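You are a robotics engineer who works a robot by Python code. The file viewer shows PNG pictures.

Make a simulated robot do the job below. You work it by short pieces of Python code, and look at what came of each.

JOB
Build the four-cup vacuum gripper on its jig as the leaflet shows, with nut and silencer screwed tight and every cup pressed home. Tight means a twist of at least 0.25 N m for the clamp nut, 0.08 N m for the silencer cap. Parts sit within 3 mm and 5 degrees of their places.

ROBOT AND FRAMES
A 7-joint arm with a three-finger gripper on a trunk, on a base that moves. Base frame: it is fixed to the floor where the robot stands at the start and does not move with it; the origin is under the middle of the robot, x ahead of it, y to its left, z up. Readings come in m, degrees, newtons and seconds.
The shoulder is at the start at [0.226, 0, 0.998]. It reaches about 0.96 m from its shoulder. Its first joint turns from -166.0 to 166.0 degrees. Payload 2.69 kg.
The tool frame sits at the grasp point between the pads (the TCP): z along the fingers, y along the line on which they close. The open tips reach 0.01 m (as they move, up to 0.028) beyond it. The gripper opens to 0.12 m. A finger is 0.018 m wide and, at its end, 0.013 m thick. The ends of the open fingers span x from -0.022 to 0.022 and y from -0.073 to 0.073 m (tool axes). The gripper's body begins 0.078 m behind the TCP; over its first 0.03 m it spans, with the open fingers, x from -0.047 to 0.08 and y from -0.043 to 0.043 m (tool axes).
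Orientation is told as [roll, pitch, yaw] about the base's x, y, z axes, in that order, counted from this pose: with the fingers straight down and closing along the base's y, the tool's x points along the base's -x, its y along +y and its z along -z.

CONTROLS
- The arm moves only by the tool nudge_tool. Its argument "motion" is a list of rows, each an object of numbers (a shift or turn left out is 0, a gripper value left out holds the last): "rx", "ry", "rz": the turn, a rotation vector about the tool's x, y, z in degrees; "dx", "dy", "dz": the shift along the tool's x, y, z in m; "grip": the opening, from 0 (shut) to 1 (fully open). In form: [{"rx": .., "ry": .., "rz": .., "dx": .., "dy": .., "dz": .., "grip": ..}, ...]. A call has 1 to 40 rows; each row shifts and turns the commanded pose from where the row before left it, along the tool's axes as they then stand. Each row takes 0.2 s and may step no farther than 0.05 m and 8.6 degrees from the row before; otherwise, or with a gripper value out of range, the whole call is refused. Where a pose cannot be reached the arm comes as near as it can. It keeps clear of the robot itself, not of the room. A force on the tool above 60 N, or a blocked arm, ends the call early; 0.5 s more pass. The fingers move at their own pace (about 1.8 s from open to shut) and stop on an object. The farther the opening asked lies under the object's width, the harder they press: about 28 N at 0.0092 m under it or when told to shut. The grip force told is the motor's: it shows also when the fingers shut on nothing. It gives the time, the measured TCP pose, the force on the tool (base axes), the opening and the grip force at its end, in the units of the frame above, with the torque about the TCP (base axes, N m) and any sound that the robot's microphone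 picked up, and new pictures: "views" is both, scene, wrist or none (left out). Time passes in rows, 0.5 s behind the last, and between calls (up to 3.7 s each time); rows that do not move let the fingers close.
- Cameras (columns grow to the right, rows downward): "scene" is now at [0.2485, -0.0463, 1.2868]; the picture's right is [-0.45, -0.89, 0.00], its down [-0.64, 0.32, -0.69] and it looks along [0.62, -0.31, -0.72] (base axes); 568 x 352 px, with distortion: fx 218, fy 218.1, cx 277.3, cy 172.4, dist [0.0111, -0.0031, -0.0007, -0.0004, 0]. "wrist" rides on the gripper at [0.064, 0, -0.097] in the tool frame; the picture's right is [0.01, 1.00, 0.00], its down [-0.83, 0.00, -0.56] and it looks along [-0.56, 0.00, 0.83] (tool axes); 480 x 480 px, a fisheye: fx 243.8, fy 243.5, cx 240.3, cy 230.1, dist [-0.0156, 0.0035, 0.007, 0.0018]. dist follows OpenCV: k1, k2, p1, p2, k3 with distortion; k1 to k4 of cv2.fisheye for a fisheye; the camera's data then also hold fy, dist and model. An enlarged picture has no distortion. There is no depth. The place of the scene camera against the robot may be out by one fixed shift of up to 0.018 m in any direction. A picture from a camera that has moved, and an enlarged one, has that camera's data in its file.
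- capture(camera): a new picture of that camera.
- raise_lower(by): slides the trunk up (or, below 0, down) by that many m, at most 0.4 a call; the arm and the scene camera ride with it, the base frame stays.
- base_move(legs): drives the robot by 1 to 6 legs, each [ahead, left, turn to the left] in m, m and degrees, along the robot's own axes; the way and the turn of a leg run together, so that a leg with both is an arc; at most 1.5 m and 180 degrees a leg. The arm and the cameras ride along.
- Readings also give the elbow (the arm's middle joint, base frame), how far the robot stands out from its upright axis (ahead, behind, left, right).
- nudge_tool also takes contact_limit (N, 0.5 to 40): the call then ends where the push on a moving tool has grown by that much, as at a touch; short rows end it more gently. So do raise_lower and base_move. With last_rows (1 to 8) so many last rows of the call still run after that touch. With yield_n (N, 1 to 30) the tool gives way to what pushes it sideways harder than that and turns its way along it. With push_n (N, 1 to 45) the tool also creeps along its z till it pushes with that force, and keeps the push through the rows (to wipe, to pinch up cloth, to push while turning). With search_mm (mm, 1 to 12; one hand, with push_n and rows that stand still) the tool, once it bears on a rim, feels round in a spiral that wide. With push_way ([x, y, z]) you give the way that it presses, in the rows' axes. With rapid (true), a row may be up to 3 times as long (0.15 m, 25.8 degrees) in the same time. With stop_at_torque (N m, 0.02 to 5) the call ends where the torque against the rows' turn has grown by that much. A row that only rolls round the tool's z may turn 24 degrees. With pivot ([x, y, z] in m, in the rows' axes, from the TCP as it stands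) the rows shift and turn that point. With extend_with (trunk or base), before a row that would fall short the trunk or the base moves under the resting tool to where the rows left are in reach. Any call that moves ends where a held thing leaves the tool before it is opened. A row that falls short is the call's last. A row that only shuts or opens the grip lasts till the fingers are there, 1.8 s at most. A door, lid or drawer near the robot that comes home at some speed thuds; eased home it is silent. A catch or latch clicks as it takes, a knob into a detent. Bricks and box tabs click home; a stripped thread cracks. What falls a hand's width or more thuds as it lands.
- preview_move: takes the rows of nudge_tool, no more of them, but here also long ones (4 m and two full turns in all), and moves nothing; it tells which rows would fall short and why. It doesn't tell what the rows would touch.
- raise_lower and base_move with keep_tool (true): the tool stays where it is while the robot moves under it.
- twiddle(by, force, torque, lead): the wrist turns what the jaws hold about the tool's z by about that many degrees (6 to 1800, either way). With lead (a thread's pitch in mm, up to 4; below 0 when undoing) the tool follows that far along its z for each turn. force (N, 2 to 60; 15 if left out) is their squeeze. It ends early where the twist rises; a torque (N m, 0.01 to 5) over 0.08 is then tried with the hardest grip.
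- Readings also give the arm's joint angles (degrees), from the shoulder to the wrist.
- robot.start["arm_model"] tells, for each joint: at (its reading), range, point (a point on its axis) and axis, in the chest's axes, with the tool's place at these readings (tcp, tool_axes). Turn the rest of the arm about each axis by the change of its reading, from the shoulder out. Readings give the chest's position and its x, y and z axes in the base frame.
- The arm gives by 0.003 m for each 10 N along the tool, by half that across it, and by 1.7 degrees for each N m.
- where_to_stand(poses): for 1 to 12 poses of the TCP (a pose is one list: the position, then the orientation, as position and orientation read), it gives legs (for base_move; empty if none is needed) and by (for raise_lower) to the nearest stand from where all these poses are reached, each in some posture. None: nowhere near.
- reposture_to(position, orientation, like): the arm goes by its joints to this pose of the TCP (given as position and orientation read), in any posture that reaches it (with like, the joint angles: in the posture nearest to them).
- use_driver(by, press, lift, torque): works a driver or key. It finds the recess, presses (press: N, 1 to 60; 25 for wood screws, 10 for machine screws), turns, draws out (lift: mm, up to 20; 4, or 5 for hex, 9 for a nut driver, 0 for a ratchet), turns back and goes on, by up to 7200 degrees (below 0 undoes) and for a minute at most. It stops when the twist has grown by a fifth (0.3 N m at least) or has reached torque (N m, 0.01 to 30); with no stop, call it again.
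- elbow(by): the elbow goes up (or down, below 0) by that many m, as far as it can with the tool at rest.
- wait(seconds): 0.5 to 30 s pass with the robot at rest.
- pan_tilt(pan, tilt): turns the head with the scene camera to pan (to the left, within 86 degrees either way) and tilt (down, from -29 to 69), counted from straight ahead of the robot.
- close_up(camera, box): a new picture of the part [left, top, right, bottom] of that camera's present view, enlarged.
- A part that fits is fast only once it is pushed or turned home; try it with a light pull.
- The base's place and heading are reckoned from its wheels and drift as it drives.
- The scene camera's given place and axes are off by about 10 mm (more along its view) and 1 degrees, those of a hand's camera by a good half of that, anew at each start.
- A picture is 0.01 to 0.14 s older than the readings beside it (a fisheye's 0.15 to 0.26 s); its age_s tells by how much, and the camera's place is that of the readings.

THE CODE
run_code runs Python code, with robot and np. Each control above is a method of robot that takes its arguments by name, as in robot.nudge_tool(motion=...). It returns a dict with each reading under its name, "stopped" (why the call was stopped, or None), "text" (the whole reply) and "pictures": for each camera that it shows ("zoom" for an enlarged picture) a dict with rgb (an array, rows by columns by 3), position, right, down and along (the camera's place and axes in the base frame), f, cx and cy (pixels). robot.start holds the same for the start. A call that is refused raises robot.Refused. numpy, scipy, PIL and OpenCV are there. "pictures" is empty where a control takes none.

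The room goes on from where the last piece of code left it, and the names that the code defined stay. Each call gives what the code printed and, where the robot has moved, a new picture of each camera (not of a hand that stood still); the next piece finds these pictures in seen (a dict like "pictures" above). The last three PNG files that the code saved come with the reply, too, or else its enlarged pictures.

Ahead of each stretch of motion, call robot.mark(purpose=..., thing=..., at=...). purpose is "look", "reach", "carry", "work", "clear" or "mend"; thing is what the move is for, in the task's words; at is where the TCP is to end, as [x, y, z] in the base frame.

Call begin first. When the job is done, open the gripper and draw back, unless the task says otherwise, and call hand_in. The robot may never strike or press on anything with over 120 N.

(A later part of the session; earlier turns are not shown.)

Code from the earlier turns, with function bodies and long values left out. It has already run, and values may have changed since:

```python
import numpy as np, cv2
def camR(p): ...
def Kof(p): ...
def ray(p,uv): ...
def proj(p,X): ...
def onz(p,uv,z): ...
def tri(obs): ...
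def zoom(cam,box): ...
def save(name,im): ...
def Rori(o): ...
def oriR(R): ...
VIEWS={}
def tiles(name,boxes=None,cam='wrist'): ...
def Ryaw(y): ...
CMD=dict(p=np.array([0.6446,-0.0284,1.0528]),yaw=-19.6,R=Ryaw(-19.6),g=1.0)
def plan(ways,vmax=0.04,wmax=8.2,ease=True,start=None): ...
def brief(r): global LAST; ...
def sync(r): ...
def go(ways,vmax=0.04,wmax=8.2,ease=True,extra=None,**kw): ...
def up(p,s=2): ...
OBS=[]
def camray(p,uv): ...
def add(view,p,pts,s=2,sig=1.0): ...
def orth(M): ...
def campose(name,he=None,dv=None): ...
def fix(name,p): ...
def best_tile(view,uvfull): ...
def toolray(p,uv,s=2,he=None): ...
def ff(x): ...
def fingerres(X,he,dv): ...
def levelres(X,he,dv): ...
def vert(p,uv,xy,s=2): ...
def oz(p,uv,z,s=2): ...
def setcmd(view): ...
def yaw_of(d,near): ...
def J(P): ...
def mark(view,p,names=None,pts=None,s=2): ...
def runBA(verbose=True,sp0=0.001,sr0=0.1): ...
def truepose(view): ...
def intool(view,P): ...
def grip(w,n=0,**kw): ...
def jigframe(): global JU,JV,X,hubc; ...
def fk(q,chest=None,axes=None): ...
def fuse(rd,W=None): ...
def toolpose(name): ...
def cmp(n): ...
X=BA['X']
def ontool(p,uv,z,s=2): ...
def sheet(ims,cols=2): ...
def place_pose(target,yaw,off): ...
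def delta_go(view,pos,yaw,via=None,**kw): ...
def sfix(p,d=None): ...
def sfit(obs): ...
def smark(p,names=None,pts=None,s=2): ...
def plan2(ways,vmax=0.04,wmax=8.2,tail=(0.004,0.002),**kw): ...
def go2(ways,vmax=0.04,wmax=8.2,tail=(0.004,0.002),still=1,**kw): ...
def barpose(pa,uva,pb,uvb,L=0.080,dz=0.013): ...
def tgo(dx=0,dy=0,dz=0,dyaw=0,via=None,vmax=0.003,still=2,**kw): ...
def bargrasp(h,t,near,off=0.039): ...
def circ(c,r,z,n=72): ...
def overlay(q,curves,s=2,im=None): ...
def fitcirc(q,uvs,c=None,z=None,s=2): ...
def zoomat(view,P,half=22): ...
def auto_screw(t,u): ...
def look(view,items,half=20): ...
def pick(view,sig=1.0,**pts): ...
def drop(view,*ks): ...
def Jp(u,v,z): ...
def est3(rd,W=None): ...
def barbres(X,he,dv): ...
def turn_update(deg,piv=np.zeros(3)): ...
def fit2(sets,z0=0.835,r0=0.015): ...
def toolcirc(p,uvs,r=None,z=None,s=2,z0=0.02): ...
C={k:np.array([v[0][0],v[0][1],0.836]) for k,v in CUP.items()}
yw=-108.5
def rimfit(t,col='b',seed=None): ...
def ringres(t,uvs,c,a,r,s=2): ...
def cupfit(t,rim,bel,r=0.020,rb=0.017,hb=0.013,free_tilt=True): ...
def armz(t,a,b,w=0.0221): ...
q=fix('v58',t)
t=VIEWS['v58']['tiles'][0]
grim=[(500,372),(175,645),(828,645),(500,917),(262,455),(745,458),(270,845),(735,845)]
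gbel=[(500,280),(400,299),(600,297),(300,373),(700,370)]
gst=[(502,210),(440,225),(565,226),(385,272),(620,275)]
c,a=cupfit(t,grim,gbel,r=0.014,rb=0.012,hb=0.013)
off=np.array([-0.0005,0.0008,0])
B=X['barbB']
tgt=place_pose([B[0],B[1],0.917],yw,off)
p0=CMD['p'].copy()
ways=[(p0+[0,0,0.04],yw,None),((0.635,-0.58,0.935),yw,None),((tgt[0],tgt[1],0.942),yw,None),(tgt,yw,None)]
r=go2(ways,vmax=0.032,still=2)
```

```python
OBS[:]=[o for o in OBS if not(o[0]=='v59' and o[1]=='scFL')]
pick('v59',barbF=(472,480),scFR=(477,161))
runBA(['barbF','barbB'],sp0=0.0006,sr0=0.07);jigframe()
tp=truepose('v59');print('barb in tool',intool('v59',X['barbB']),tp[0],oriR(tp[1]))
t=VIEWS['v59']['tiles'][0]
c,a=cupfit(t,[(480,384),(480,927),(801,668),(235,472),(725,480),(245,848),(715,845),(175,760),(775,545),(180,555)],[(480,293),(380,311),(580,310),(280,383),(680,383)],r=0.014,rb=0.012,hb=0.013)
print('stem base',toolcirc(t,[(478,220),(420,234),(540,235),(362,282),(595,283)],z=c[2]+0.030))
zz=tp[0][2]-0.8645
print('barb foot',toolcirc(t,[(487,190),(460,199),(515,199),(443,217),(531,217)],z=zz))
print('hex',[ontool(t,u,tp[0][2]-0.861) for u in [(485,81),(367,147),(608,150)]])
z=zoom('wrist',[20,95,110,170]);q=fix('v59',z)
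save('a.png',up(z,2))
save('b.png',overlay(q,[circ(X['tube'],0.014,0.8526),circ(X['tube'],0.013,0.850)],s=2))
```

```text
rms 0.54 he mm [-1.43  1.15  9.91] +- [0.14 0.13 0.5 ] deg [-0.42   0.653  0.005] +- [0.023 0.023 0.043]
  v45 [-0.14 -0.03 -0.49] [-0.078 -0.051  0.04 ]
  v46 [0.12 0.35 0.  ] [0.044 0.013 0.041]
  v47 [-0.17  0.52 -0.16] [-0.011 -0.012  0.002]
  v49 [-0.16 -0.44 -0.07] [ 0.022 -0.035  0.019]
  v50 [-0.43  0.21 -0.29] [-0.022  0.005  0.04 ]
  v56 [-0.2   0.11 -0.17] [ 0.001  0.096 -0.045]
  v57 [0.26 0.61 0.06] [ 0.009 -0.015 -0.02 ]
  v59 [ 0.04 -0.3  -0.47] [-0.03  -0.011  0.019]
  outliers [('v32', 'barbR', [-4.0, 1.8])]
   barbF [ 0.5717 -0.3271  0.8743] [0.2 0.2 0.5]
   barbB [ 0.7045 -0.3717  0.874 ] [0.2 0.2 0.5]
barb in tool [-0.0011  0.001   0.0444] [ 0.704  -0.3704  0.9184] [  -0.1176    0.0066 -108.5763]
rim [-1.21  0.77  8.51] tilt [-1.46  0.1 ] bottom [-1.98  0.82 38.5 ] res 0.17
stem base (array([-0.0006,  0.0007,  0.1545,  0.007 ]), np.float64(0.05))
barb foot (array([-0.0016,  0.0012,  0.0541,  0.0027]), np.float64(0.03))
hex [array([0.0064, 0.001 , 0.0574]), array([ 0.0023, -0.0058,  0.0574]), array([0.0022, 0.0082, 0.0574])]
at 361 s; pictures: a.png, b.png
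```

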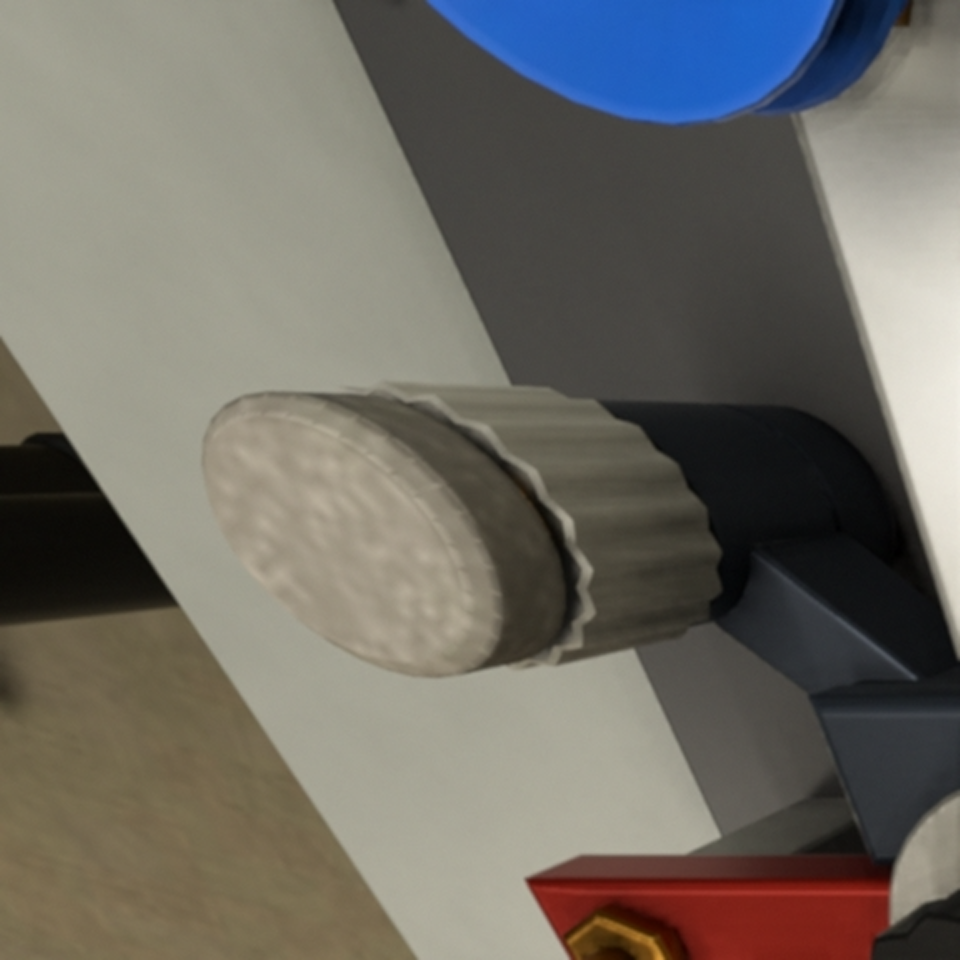

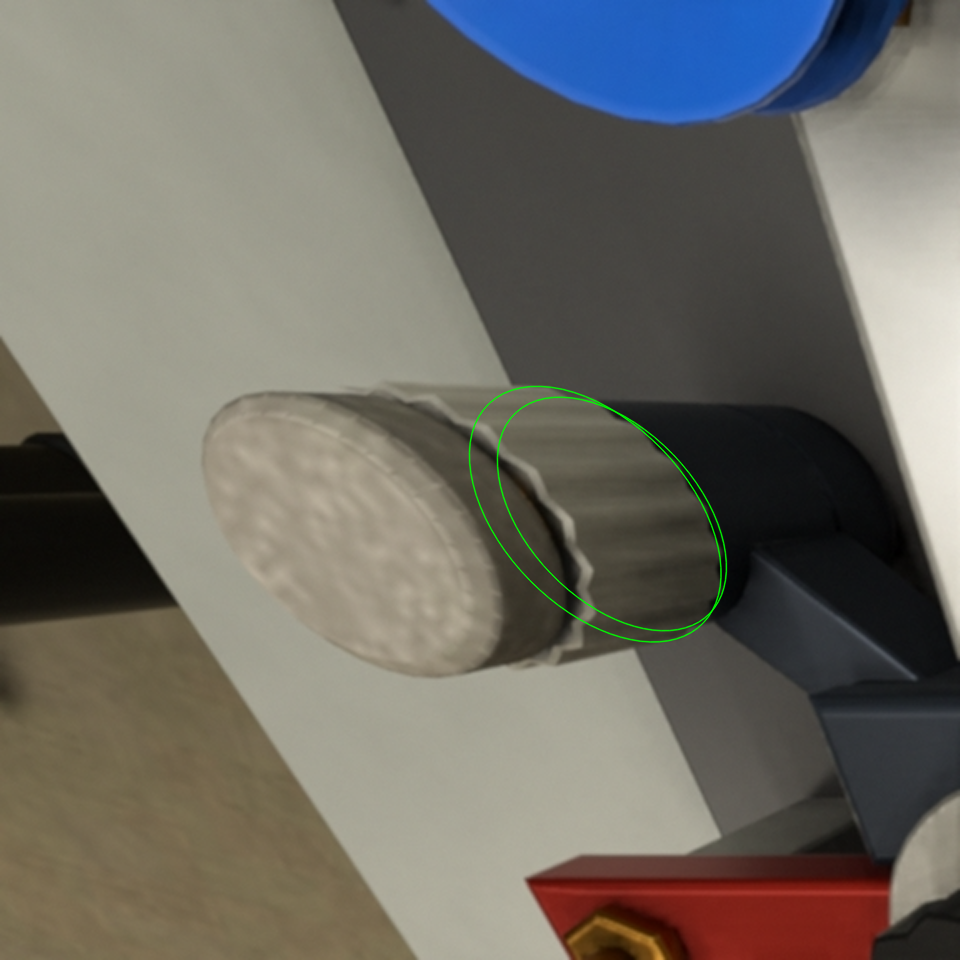

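```python
robot.mark(purpose='work',thing='green cup',at=[0.7041,-0.371,0.904])
r=tgo(dx=-0.0005,dy=0.0003,dz=0.0205,via=0.06,vmax=0.002,still=2,contact_limit=25)
tiles('v60',[[195,175,280,260],[180,130,300,250]])
save('a.png',up(VIEWS['v60']['tiles'][0],2))
save('b.png',look('v60',dict(scFR=None,scBL=None,scBR=None,barbF=None,rk1=None,rk2=None)))
```

```text
t 363.4 stop None pos [0.7051, -0.3715, 0.9052] ori [0.1, -0.3, -108.5] F [-3.1, 1.4, 19.9] T [-0.03, 0.08, 0.01] open 0.026 gf 27.9
   q [85.5, 106.0, -76.9, 118.2, -69.8, 93.6, -55.8] elbow [0.3504, -0.4362, 1.1056] cmd [ 0.7041 -0.3715  0.8965] -108.5 chest z 0.9988
    {'mean force': [-3.07, 1.4, 19.65], "joints allow a turn about the tool's z of": [50.0, -120.0], 'heard': 'snap', 'stops so far': 2}
   fused [ 0.705  -0.3712  0.9049]
scFR [160. 160.]; scBL [480. 160.]; scBR [800. 160.]; barbF [160. 480.]; rk1 [480. 480.]; rk2 [800. 480.];
at 363 s; pictures: scene, wrist, a.png, b.png
```

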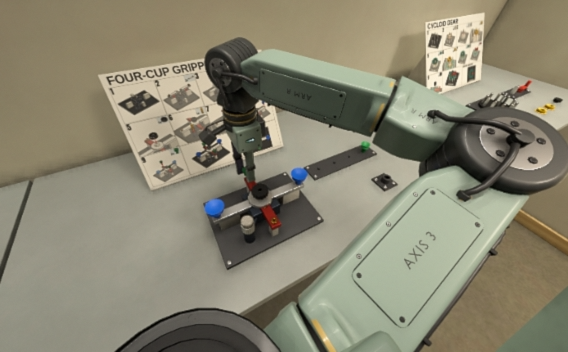

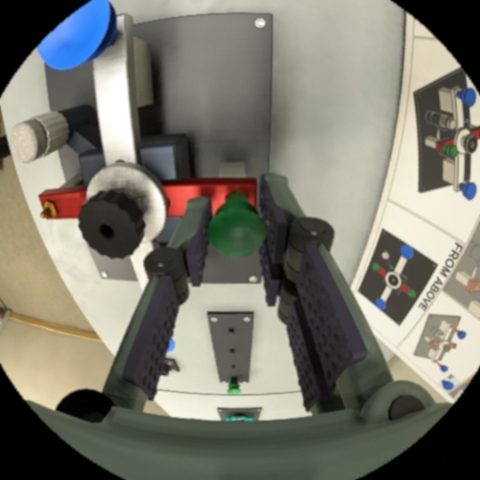

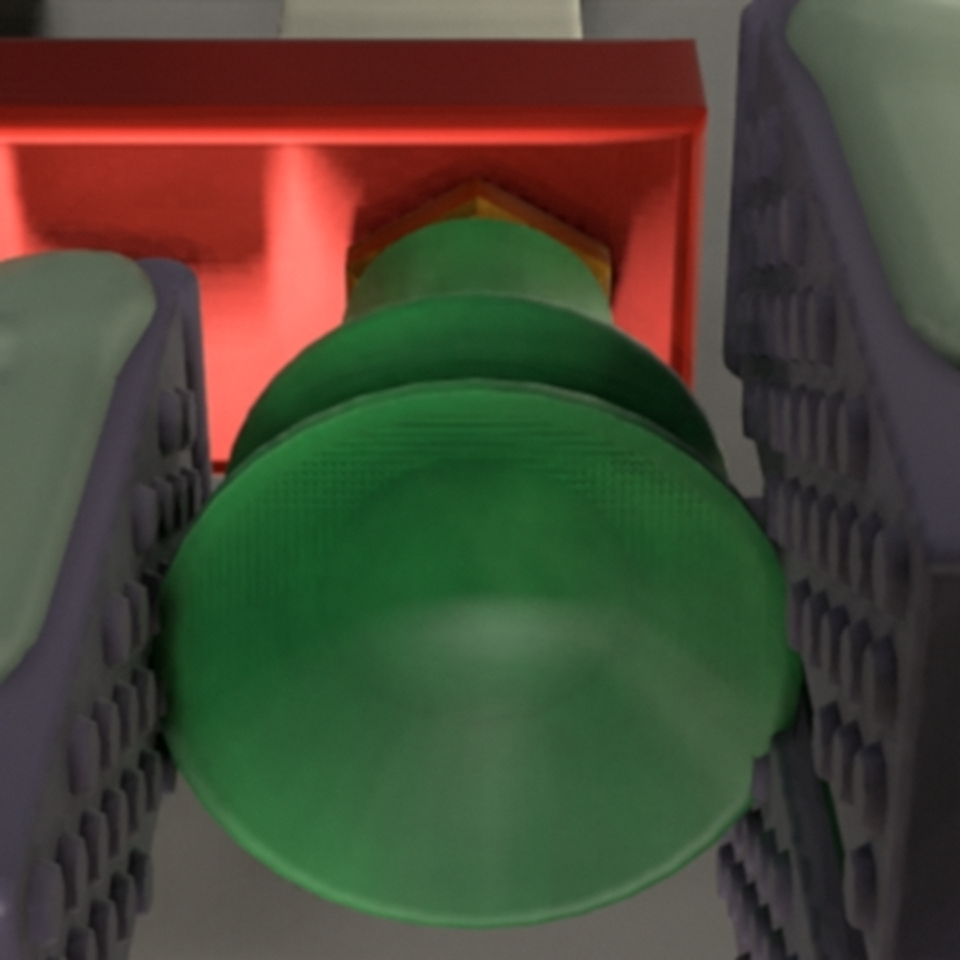

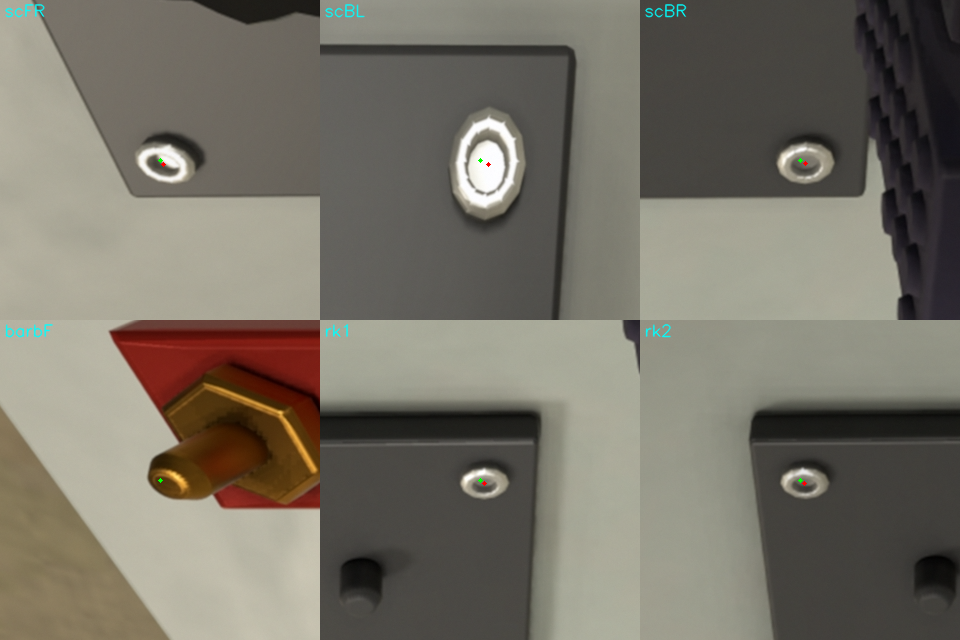

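```python
pick('v60',barbF=(166,482),scFR=(165,163));runBA([],sp0=0.0006,sr0=0.07);jigframe();print('rim z',truepose('v60')[0][2]-0.0085)
robot.mark(purpose='clear',thing='green cup',at=[0.704,-0.371,0.94])
r=robot.nudge_tool(motion=[dict(dz=-0.003,grip=0.042/0.12),{}]);CMD['p'][2]+=0.003;CMD['g']=0.042/0.12;brief(r)
assert r['opening']>0.038
tgt=place_pose([C['g2'][0]-0.0003,C['g2'][1],0.8435],yw,[0,0.0004,0])
robot.mark(purpose='reach',thing='green cup',at=tgt.round(4).tolist())
p0=CMD['p'].copy()
ways=[((p0[0],p0[1],0.942),yw,None),((0.665,-0.50,0.944),yw,None),((tgt[0],tgt[1],0.895),yw,0.046/0.12),(tgt,yw,None)]
r=go2(ways,vmax=0.036,still=2)
tiles('v61',[[195,175,280,260],[180,130,300,250]])
t=VIEWS['v61']['tiles'][0];q=fix('v61',t)
save('b.png',overlay(q,[circ(C['g2'],0.014,0.836)],s=2));print(intool('v61',C['g2']))
save('c.png',up(zoom('scene',[225,160,275,200]),2))
B=X['barbF'];tg=place_pose([B[0],B[1],0.917],yw,[-0.0005,0.0008,0]);p0=CMD['p'].copy()
ways=[(p0+[0,0,0.04],yw,None),((0.555,-0.58,0.942),yw,None),((tg[0],tg[1],0.945),yw,None),(tg,yw,None)]
rows,_=plan2(ways,0.034);print(len(rows),robot.preview_move(motion=rows+[dict(dz=0.02)])['text'])
```

```text
rms 0.53 he mm [-1.44  1.14  9.9 ] +- [0.14 0.13 0.5 ] deg [-0.419  0.656  0.004] +- [0.023 0.023 0.042]
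  v46 [0.13 0.35 0.  ] [0.041 0.013 0.039]
  v47 [-0.15  0.48 -0.17] [-0.011 -0.013  0.002]
  v49 [-0.13 -0.45 -0.05] [ 0.02  -0.035  0.018]
  v50 [-0.39  0.2  -0.27] [-0.024  0.005  0.039]
  v56 [-0.17  0.07 -0.15] [-0.001  0.099 -0.046]
  v57 [0.28 0.56 0.06] [ 0.008 -0.015 -0.019]
  v59 [ 0.08 -0.33 -0.46] [-0.031 -0.011  0.015]
  v60 [-0.61  0.42 -0.18] [ 0.04  -0.012  0.029]
  outliers [('v32', 'barbR', [-4.0, 1.8])]
rim z 0.8959275696820695
t 364.1 stop None pos [0.7049, -0.3703, 0.9005] ori [0.1, -0.3, -108.5] F [-0.2, -0.8, -0.9] T [-0.03, -0.01, 0.02] open 0.0416 gf 0.0
   q [85.6, 105.8, -77.2, 118.7, -70.2, 93.2, -55.6] elbow [0.3503, -0.4391, 1.1015] cmd [ 0.7041 -0.3715  0.8995] -108.5 chest z 0.9958
    {"joints allow a turn about the tool's z of": [50.0, -120.0], 'stops so far': 2}
t 368.1 stop None pos [0.57, -0.7474, 0.845] ori [0.1, 0.1, -108.6] F [-0.3, -0.5, 0.4] T [0.01, 0.02, 0.03] open 0.0457 gf 0.1
   q [82.5, 96.3, -86.9, 51.8, -86.8, 96.3, -121.4] elbow [0.3653, -0.4517, 1.0368] cmd [ 0.5693 -0.7486  0.8435] -108.5 chest z 0.9961
    {'mean force': [-0.39, -0.18, 0.13], "joints allow a turn about the tool's z of": [290.0, -50.0], 'stops so far': 2}
[-0.001   0.0005  0.008 ]
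19 every row is in reach
at 368 s; pictures: scene, wrist, b.png, c.png
```

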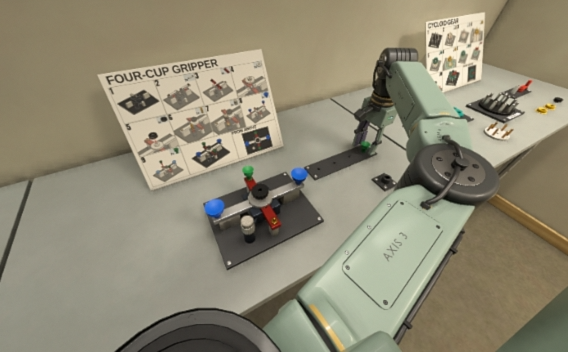

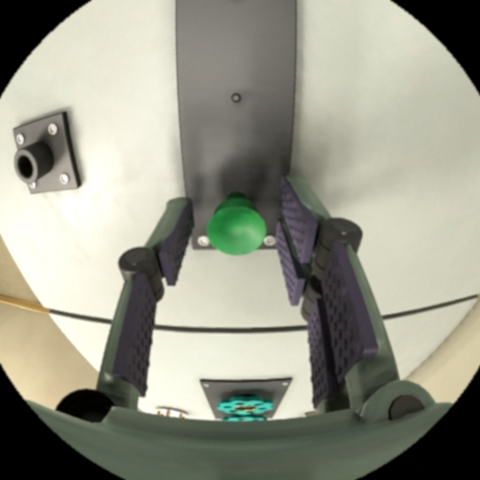

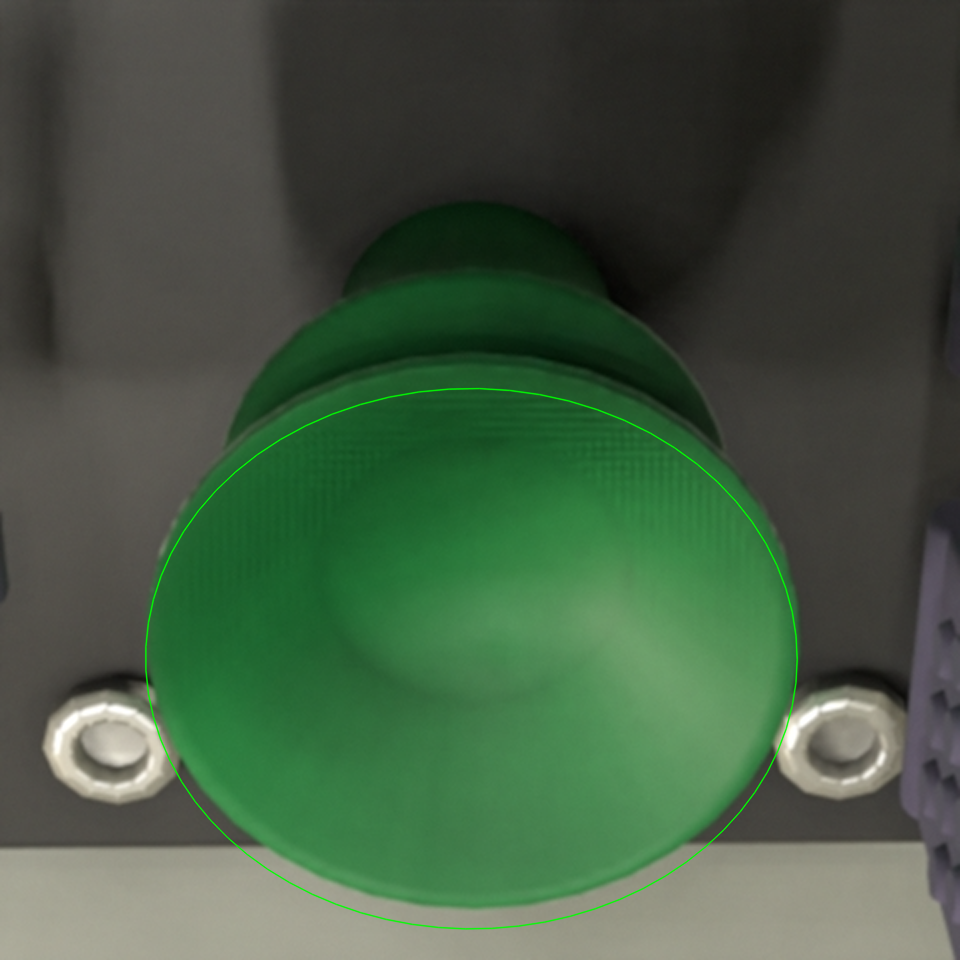

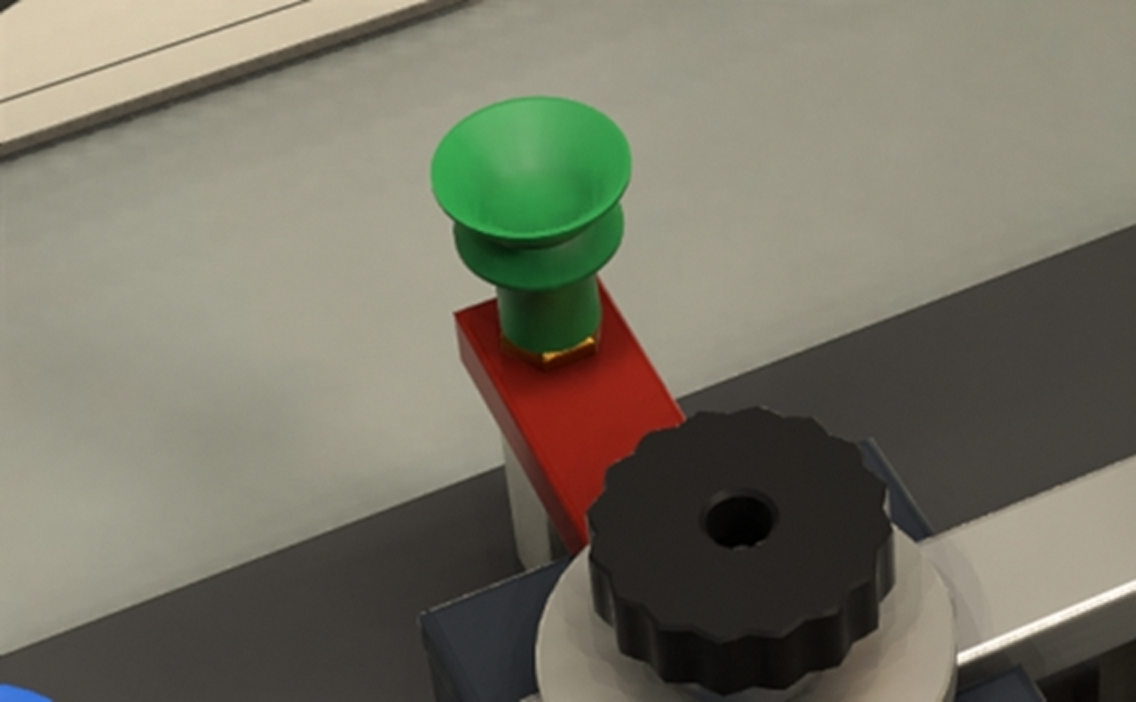

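```python
robot.mark(purpose='reach',thing='green cup',at=CMD['p'].round(4).tolist())
r=grip(0.0,1);assert 0.022<r['opening']<0.030
y2=-99;B=X['barbF'];tg=place_pose([B[0],B[1],0.917],y2,[0.0002,0.0008,0]);p0=CMD['p'].copy()
robot.mark(purpose='carry',thing='green cup',at=[round(tg[0],4),round(tg[1],4),0.904])
ways=[(p0+[0,0,0.04],yw,None),((0.565,-0.58,0.944),-105,None),((tg[0],tg[1],0.948),y2,None),(tg,y2,None)]
r=go2(ways,vmax=0.033,still=2)
tiles('v62',[[195,175,280,260],[180,130,300,250]])
save('a.png',up(VIEWS['v62']['tiles'][0],2))
save('b.png',look('v62',dict(scFL=None,scFR=None,scBL=None,scBR=None,rk1=None,rk2=None)))
save('c.png',up(zoom('scene',[250,195,300,235]),2))
```

```text
t 369.7 stop None pos [0.57, -0.7474, 0.8451] ori [0.1, 0.1, -108.6] F [-0.2, 0.4, -0.8] T [0.01, -0.04, -0.02] open 0.0258 gf 27.9
   q [82.6, 96.3, -86.9, 51.8, -86.8, 96.3, -121.4] elbow [0.3653, -0.4517, 1.0368] cmd [ 0.5693 -0.7486  0.8435] -108.5 chest z 0.9961
    {'mean force': [0.27, 0.19, 0.1], "joints allow a turn about the tool's z of": [290.0, -50.0], 'stops so far': 2}
t 374.0 stop None pos [0.5716, -0.3268, 0.9181] ori [0.3, -0.1, -99.3] F [0.4, -0.1, -0.1] T [-0.01, 0.01, 0.01] open 0.0258 gf 27.9
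   q [110.4, 107.2, -64.9, 138.1, -60.1, 92.6, -67.9] elbow [0.2139, -0.3764, 1.1161] cmd [ 0.5709 -0.3272  0.917 ] -99.0 chest z 0.996
    {'mean force': [-0.07, 0.36, -0.51], "joints allow a turn about the tool's z of": [10.0, -110.0], 'stops so far': 2}
scFL [160. 160.]; scFR [480. 160.]; scBL [800. 160.]; scBR [160. 480.]; rk1 [480. 480.]; rk2 [800. 480.];
at 374 s; pictures: scene, wrist, a.png, b.png, c.png
```

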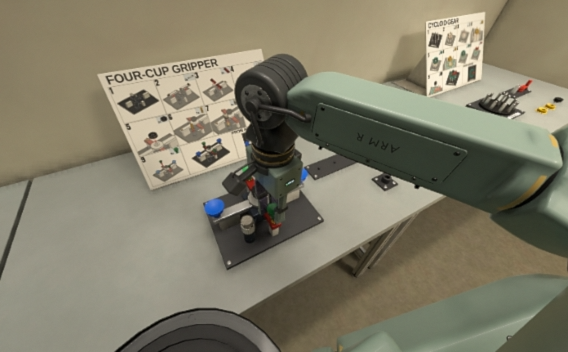

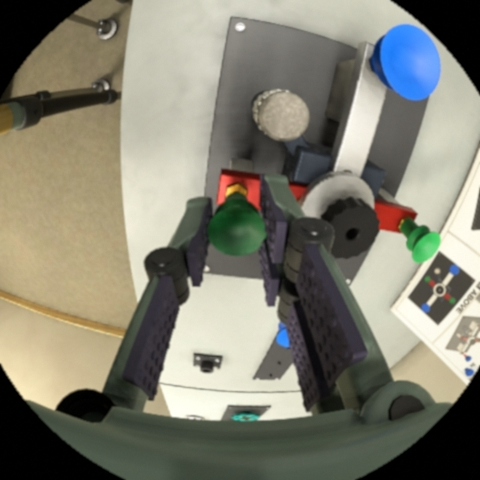

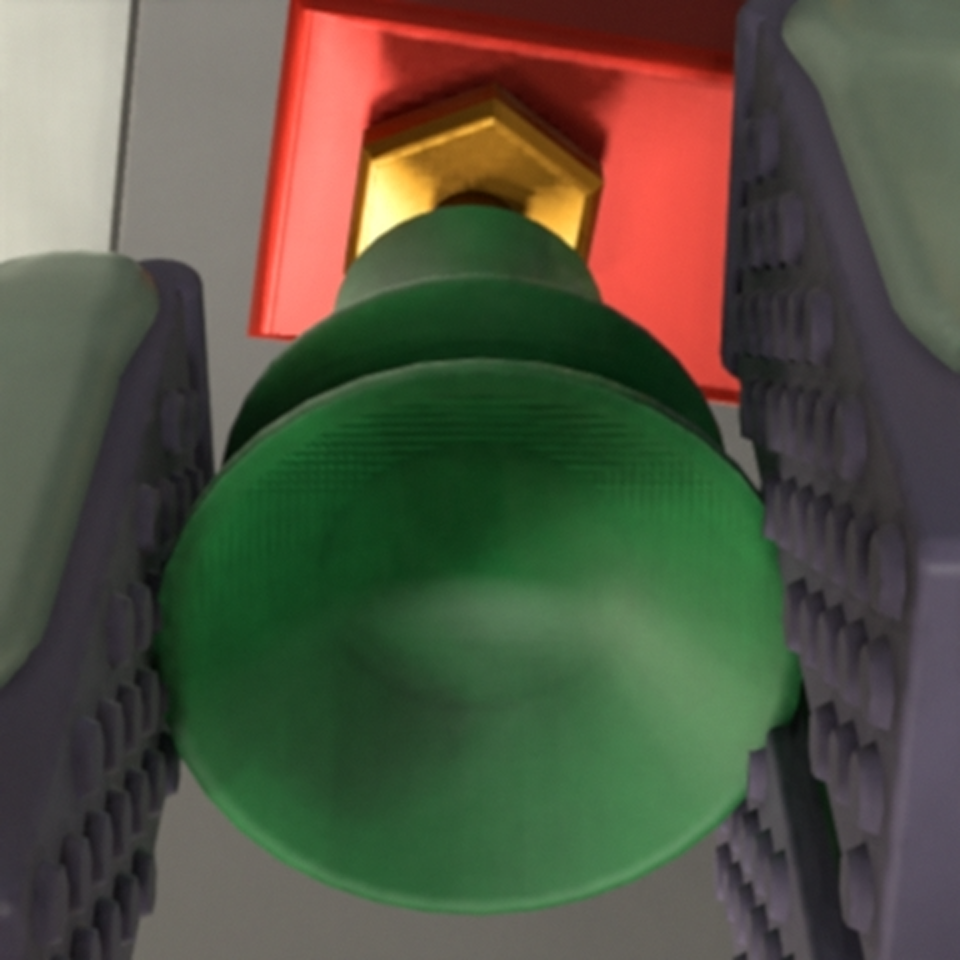

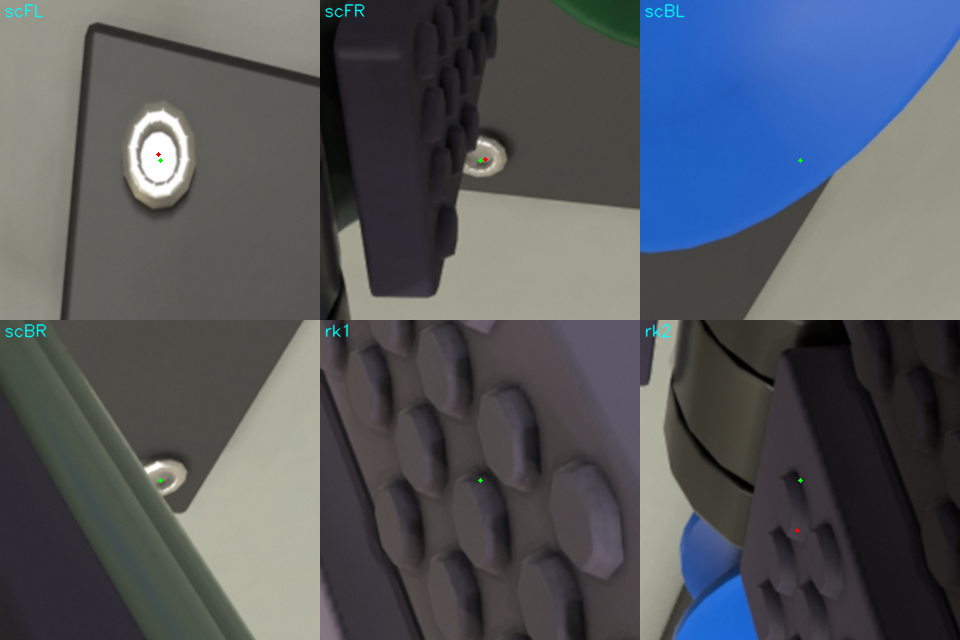

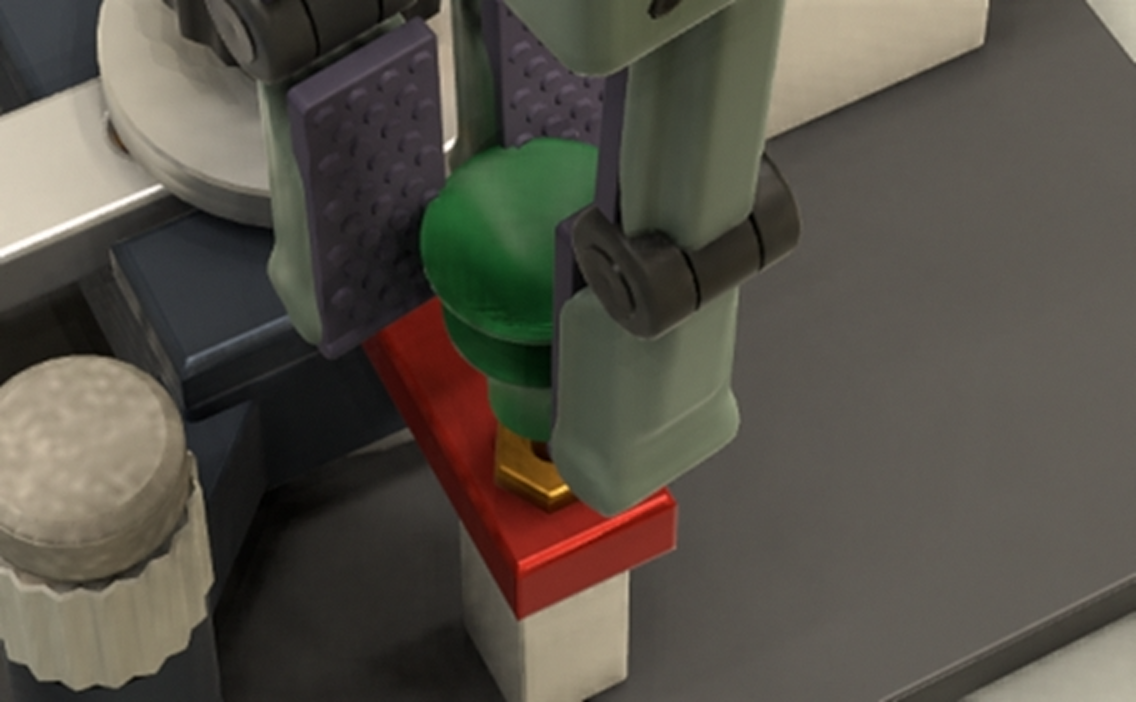

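```python
OBS[:]=[o for o in OBS if not(o[0]=='v62' and o[1]=='rk2')]
pick('v62',scFR=(480,157),scBR=(162,479))
runBA(['barbF'],sp0=0.0006,sr0=0.07);jigframe()
tp=truepose('v62');print('barb in tool',intool('v62',X['barbF']),tp[0],oriR(tp[1]))
t=VIEWS['v62']['tiles'][0]
c,a=cupfit(t,[(480,362),(480,913),(803,668),(232,458),(725,458),(245,838),(712,835),(178,752),(770,520),(180,535)],[(475,275),(380,293),(580,295),(280,362),(680,368)],r=0.014,rb=0.012,hb=0.013)
print('stem base',toolcirc(t,[(470,204),(412,219),(535,221),(355,266),(588,268)],z=c[2]+0.030))
zz=tp[0][2]-0.8645
print('barb foot',toolcirc(t,[(480,192),(452,199),(508,199),(438,209),(524,212)],z=zz))
H=np.array([ontool(t,u,tp[0][2]-0.861) for u in [(496,85),(364,130),(603,168)]]);print('hex',H,'centre',H[1]+H[2]-H[0])
print(robot.preview_move(motion=[dict(dz=0.021)])['text'])
```

```text
rms 0.53 he mm [-1.44  1.15  9.9 ] +- [0.14 0.13 0.5 ] deg [-0.415  0.655  0.008] +- [0.022 0.023 0.042]
  v47 [-0.15  0.5  -0.16] [-0.011 -0.014  0.003]
  v49 [-0.12 -0.43 -0.05] [ 0.021 -0.036  0.019]
  v50 [-0.39  0.22 -0.27] [-0.023  0.003  0.04 ]
  v56 [-0.18  0.09 -0.15] [-0.002  0.094 -0.044]
  v57 [0.29 0.58 0.07] [ 0.008 -0.016 -0.021]
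  v59 [ 0.08 -0.31 -0.46] [-0.033 -0.014  0.017]
  v60 [-0.62  0.44 -0.18] [ 0.038 -0.015  0.031]
  v62 [ 0.07 -0.43 -0.05] [ 0.009  0.05  -0.041]
  outliers [('v32', 'barbR', [-4.0, 1.8])]
   barbF [ 0.5717 -0.3271  0.8743] [0.2 0.2 0.5]
barb in tool [-0.0008  0.0003  0.043 ] [ 0.5713 -0.3262  0.9174] [  0.2211   0.0261 -99.4352]
rim [-0.25  0.78  8.34] tilt [-1.75 -0.54] bottom [-1.17  0.5  38.32] res 0.21
stem base (array([0.0004, 0.0003, 0.1538, 0.0069]), np.float64(0.07))
barb foot (array([-0.0016,  0.0007,  0.0529,  0.0032]), np.float64(0.01))
hex [[ 0.0066  0.0016  0.0564]
 [ 0.0038 -0.0059  0.0564]
 [ 0.0015  0.0078  0.0564]] centre [-0.0012  0.0003  0.0564]
every row is in reach
at 374 s; pictures: scene, wrist
```

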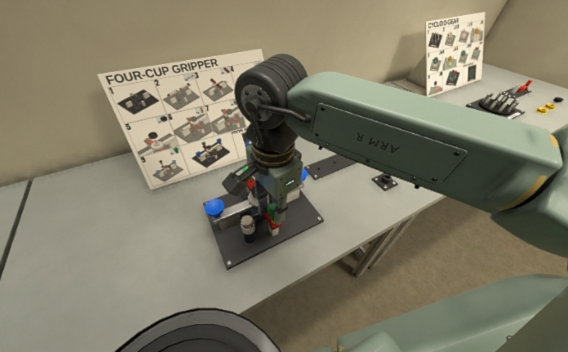

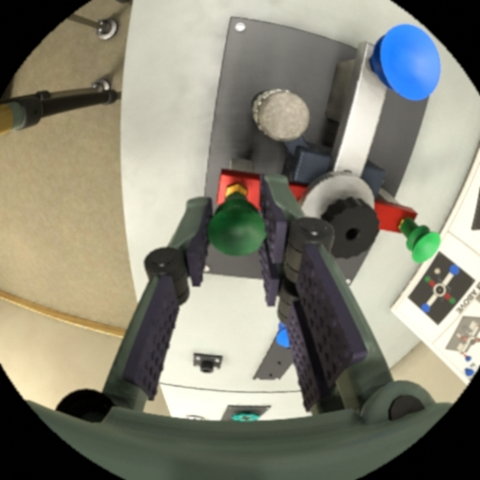

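```python
robot.mark(purpose='work',thing='green cup',at=[0.5708,-0.3275,0.904])
r=tgo(dx=-0.0012,dy=0.0,dz=0.0197,via=0.06,vmax=0.002,still=2,contact_limit=25)
tiles('v63',[[195,175,280,260],[180,130,300,250]])
save('a.png',up(VIEWS['v63']['tiles'][0],2))
save('c.png',up(zoom('scene',[250,195,300,235]),2))
```

```text
t 376.8 stop None pos [0.5711, -0.3275, 0.9049] ori [0.6, 0.0, -99.3] F [-2.1, 0.0, 14.0] T [0.0, -0.08, -0.04] open 0.0258 gf 27.6
   q [110.4, 106.3, -66.9, 139.2, -62.3, 91.5, -67.6] elbow [0.2123, -0.377, 1.1139] cmd [ 0.5707 -0.3283  0.8973] -99.0 chest z 0.9962
    {'mean force': [-1.69, -0.26, 13.61], "joints allow a turn about the tool's z of": [20.0, -110.0], 'heard': 'snap', 'stops so far': 2}
   fused [ 0.5714 -0.327   0.9042]
at 377 s; pictures: scene, wrist, a.png, c.png
```

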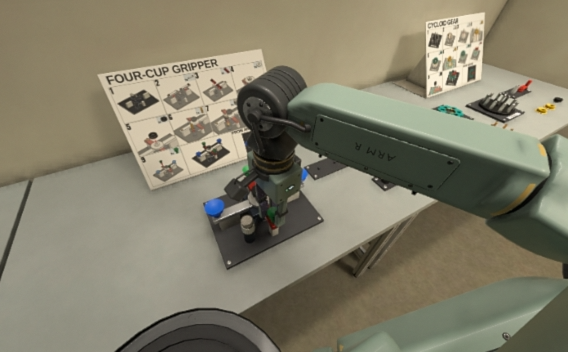

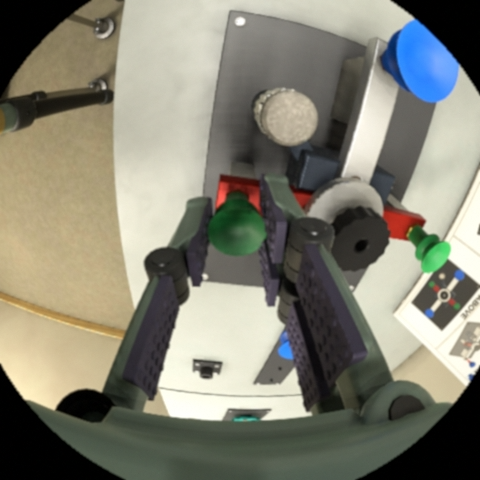

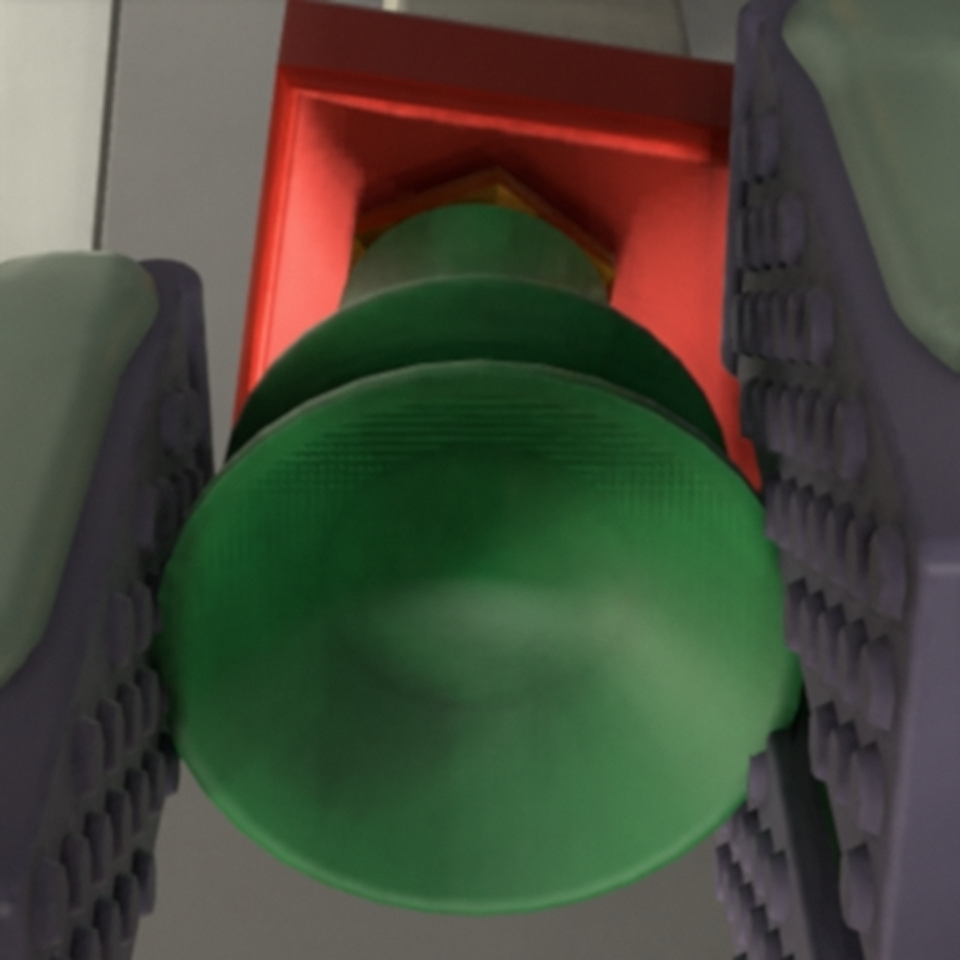

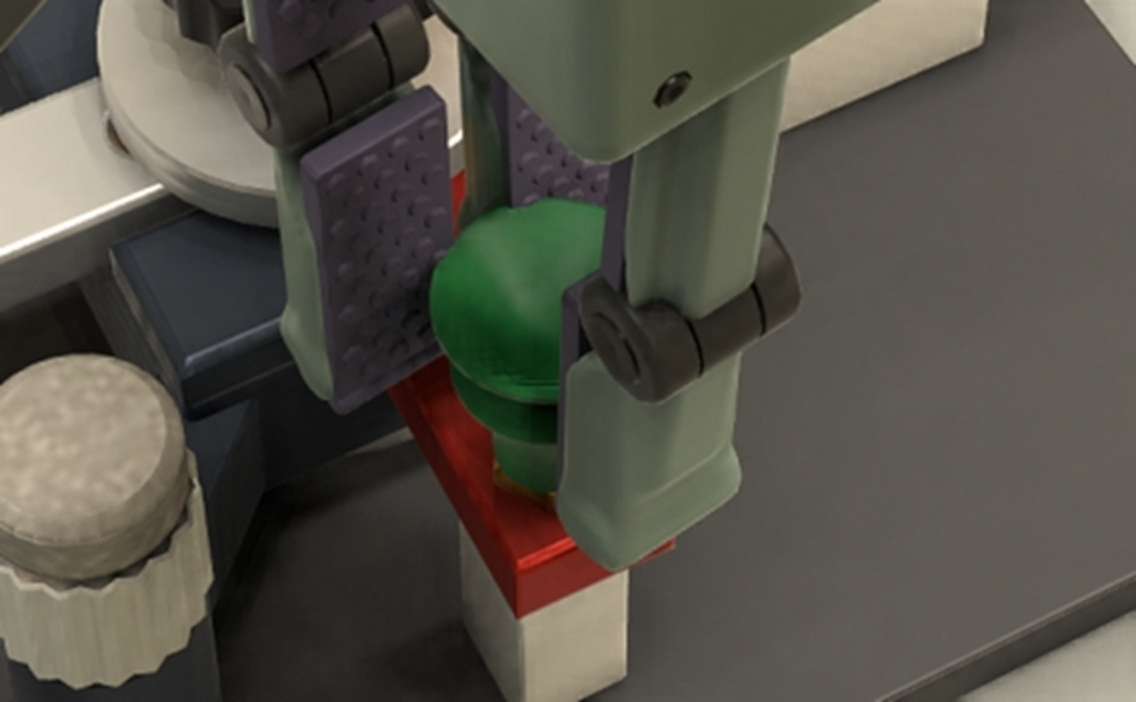

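```python
end=np.array([0.565,-0.50,1.03])
robot.mark(purpose='clear',thing='green cup',at=end.tolist())
r=robot.nudge_tool(motion=[dict(dz=-0.002,grip=0.040/0.12),{}]);CMD['p'][2]+=0.002;CMD['g']=0.040/0.12;brief(r)
assert r['opening']>0.036
p0=CMD['p'].copy()
ways=[((p0[0],p0[1],0.955),y2,None),((0.57,-0.39,0.995),-92,None),(end,-80,1.0)]
rows,e=plan(ways,0.028);rows+=[{}]*4
pv=robot.preview_move(motion=rows)['text'];print(pv)
if 'every row is in reach' in pv:
    r=robot.nudge_tool(motion=rows);CMD.update(e);brief(r)
z=zoom('scene',[190,155,335,275]);save('a.png',up(z,2))
save('b.png',up(zoom('scene',[225,175,300,245]),2))
save('c.png',up(robot.capture(camera='scene')['pictures']['scene'],2))
```

```text
t 377.5 stop None pos [0.5715, -0.326, 0.9001] ori [0.0, 0.2, -99.3] F [0.1, 0.5, -0.2] T [0.0, 0.01, 0.02] open 0.0394 gf 0.0
   q [110.0, 106.3, -67.6, 139.2, -62.4, 91.4, -67.4] elbow [0.2149, -0.3792, 1.1102] cmd [ 0.5707 -0.3283  0.8993] -99.0 chest z 0.9959
    {"joints allow a turn about the tool's z of": [20.0, -110.0], 'stops so far': 2}
every row is in reach
t 380.5 stop None pos [0.5675, -0.4981, 1.0308] ori [0.0, 0.1, -80.3] F [-0.4, 0.2, 0.5] T [0.03, 0.0, 0.01] open 0.1196 gf 0.0
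   q [104.4, 110.2, -64.9, 101.7, -63.8, 108.7, -113.2] elbow [0.2454, -0.389, 1.1334] cmd [ 0.565 -0.5    1.03 ] -80.0 chest z 0.9982
    {'mean force': [0.12, -0.1, 0.02], "joints allow a turn about the tool's z of": [10.0, -60.0], 'stops so far': 2}
at 381 s; pictures: scene, wrist, a.png, b.png, c.png
```

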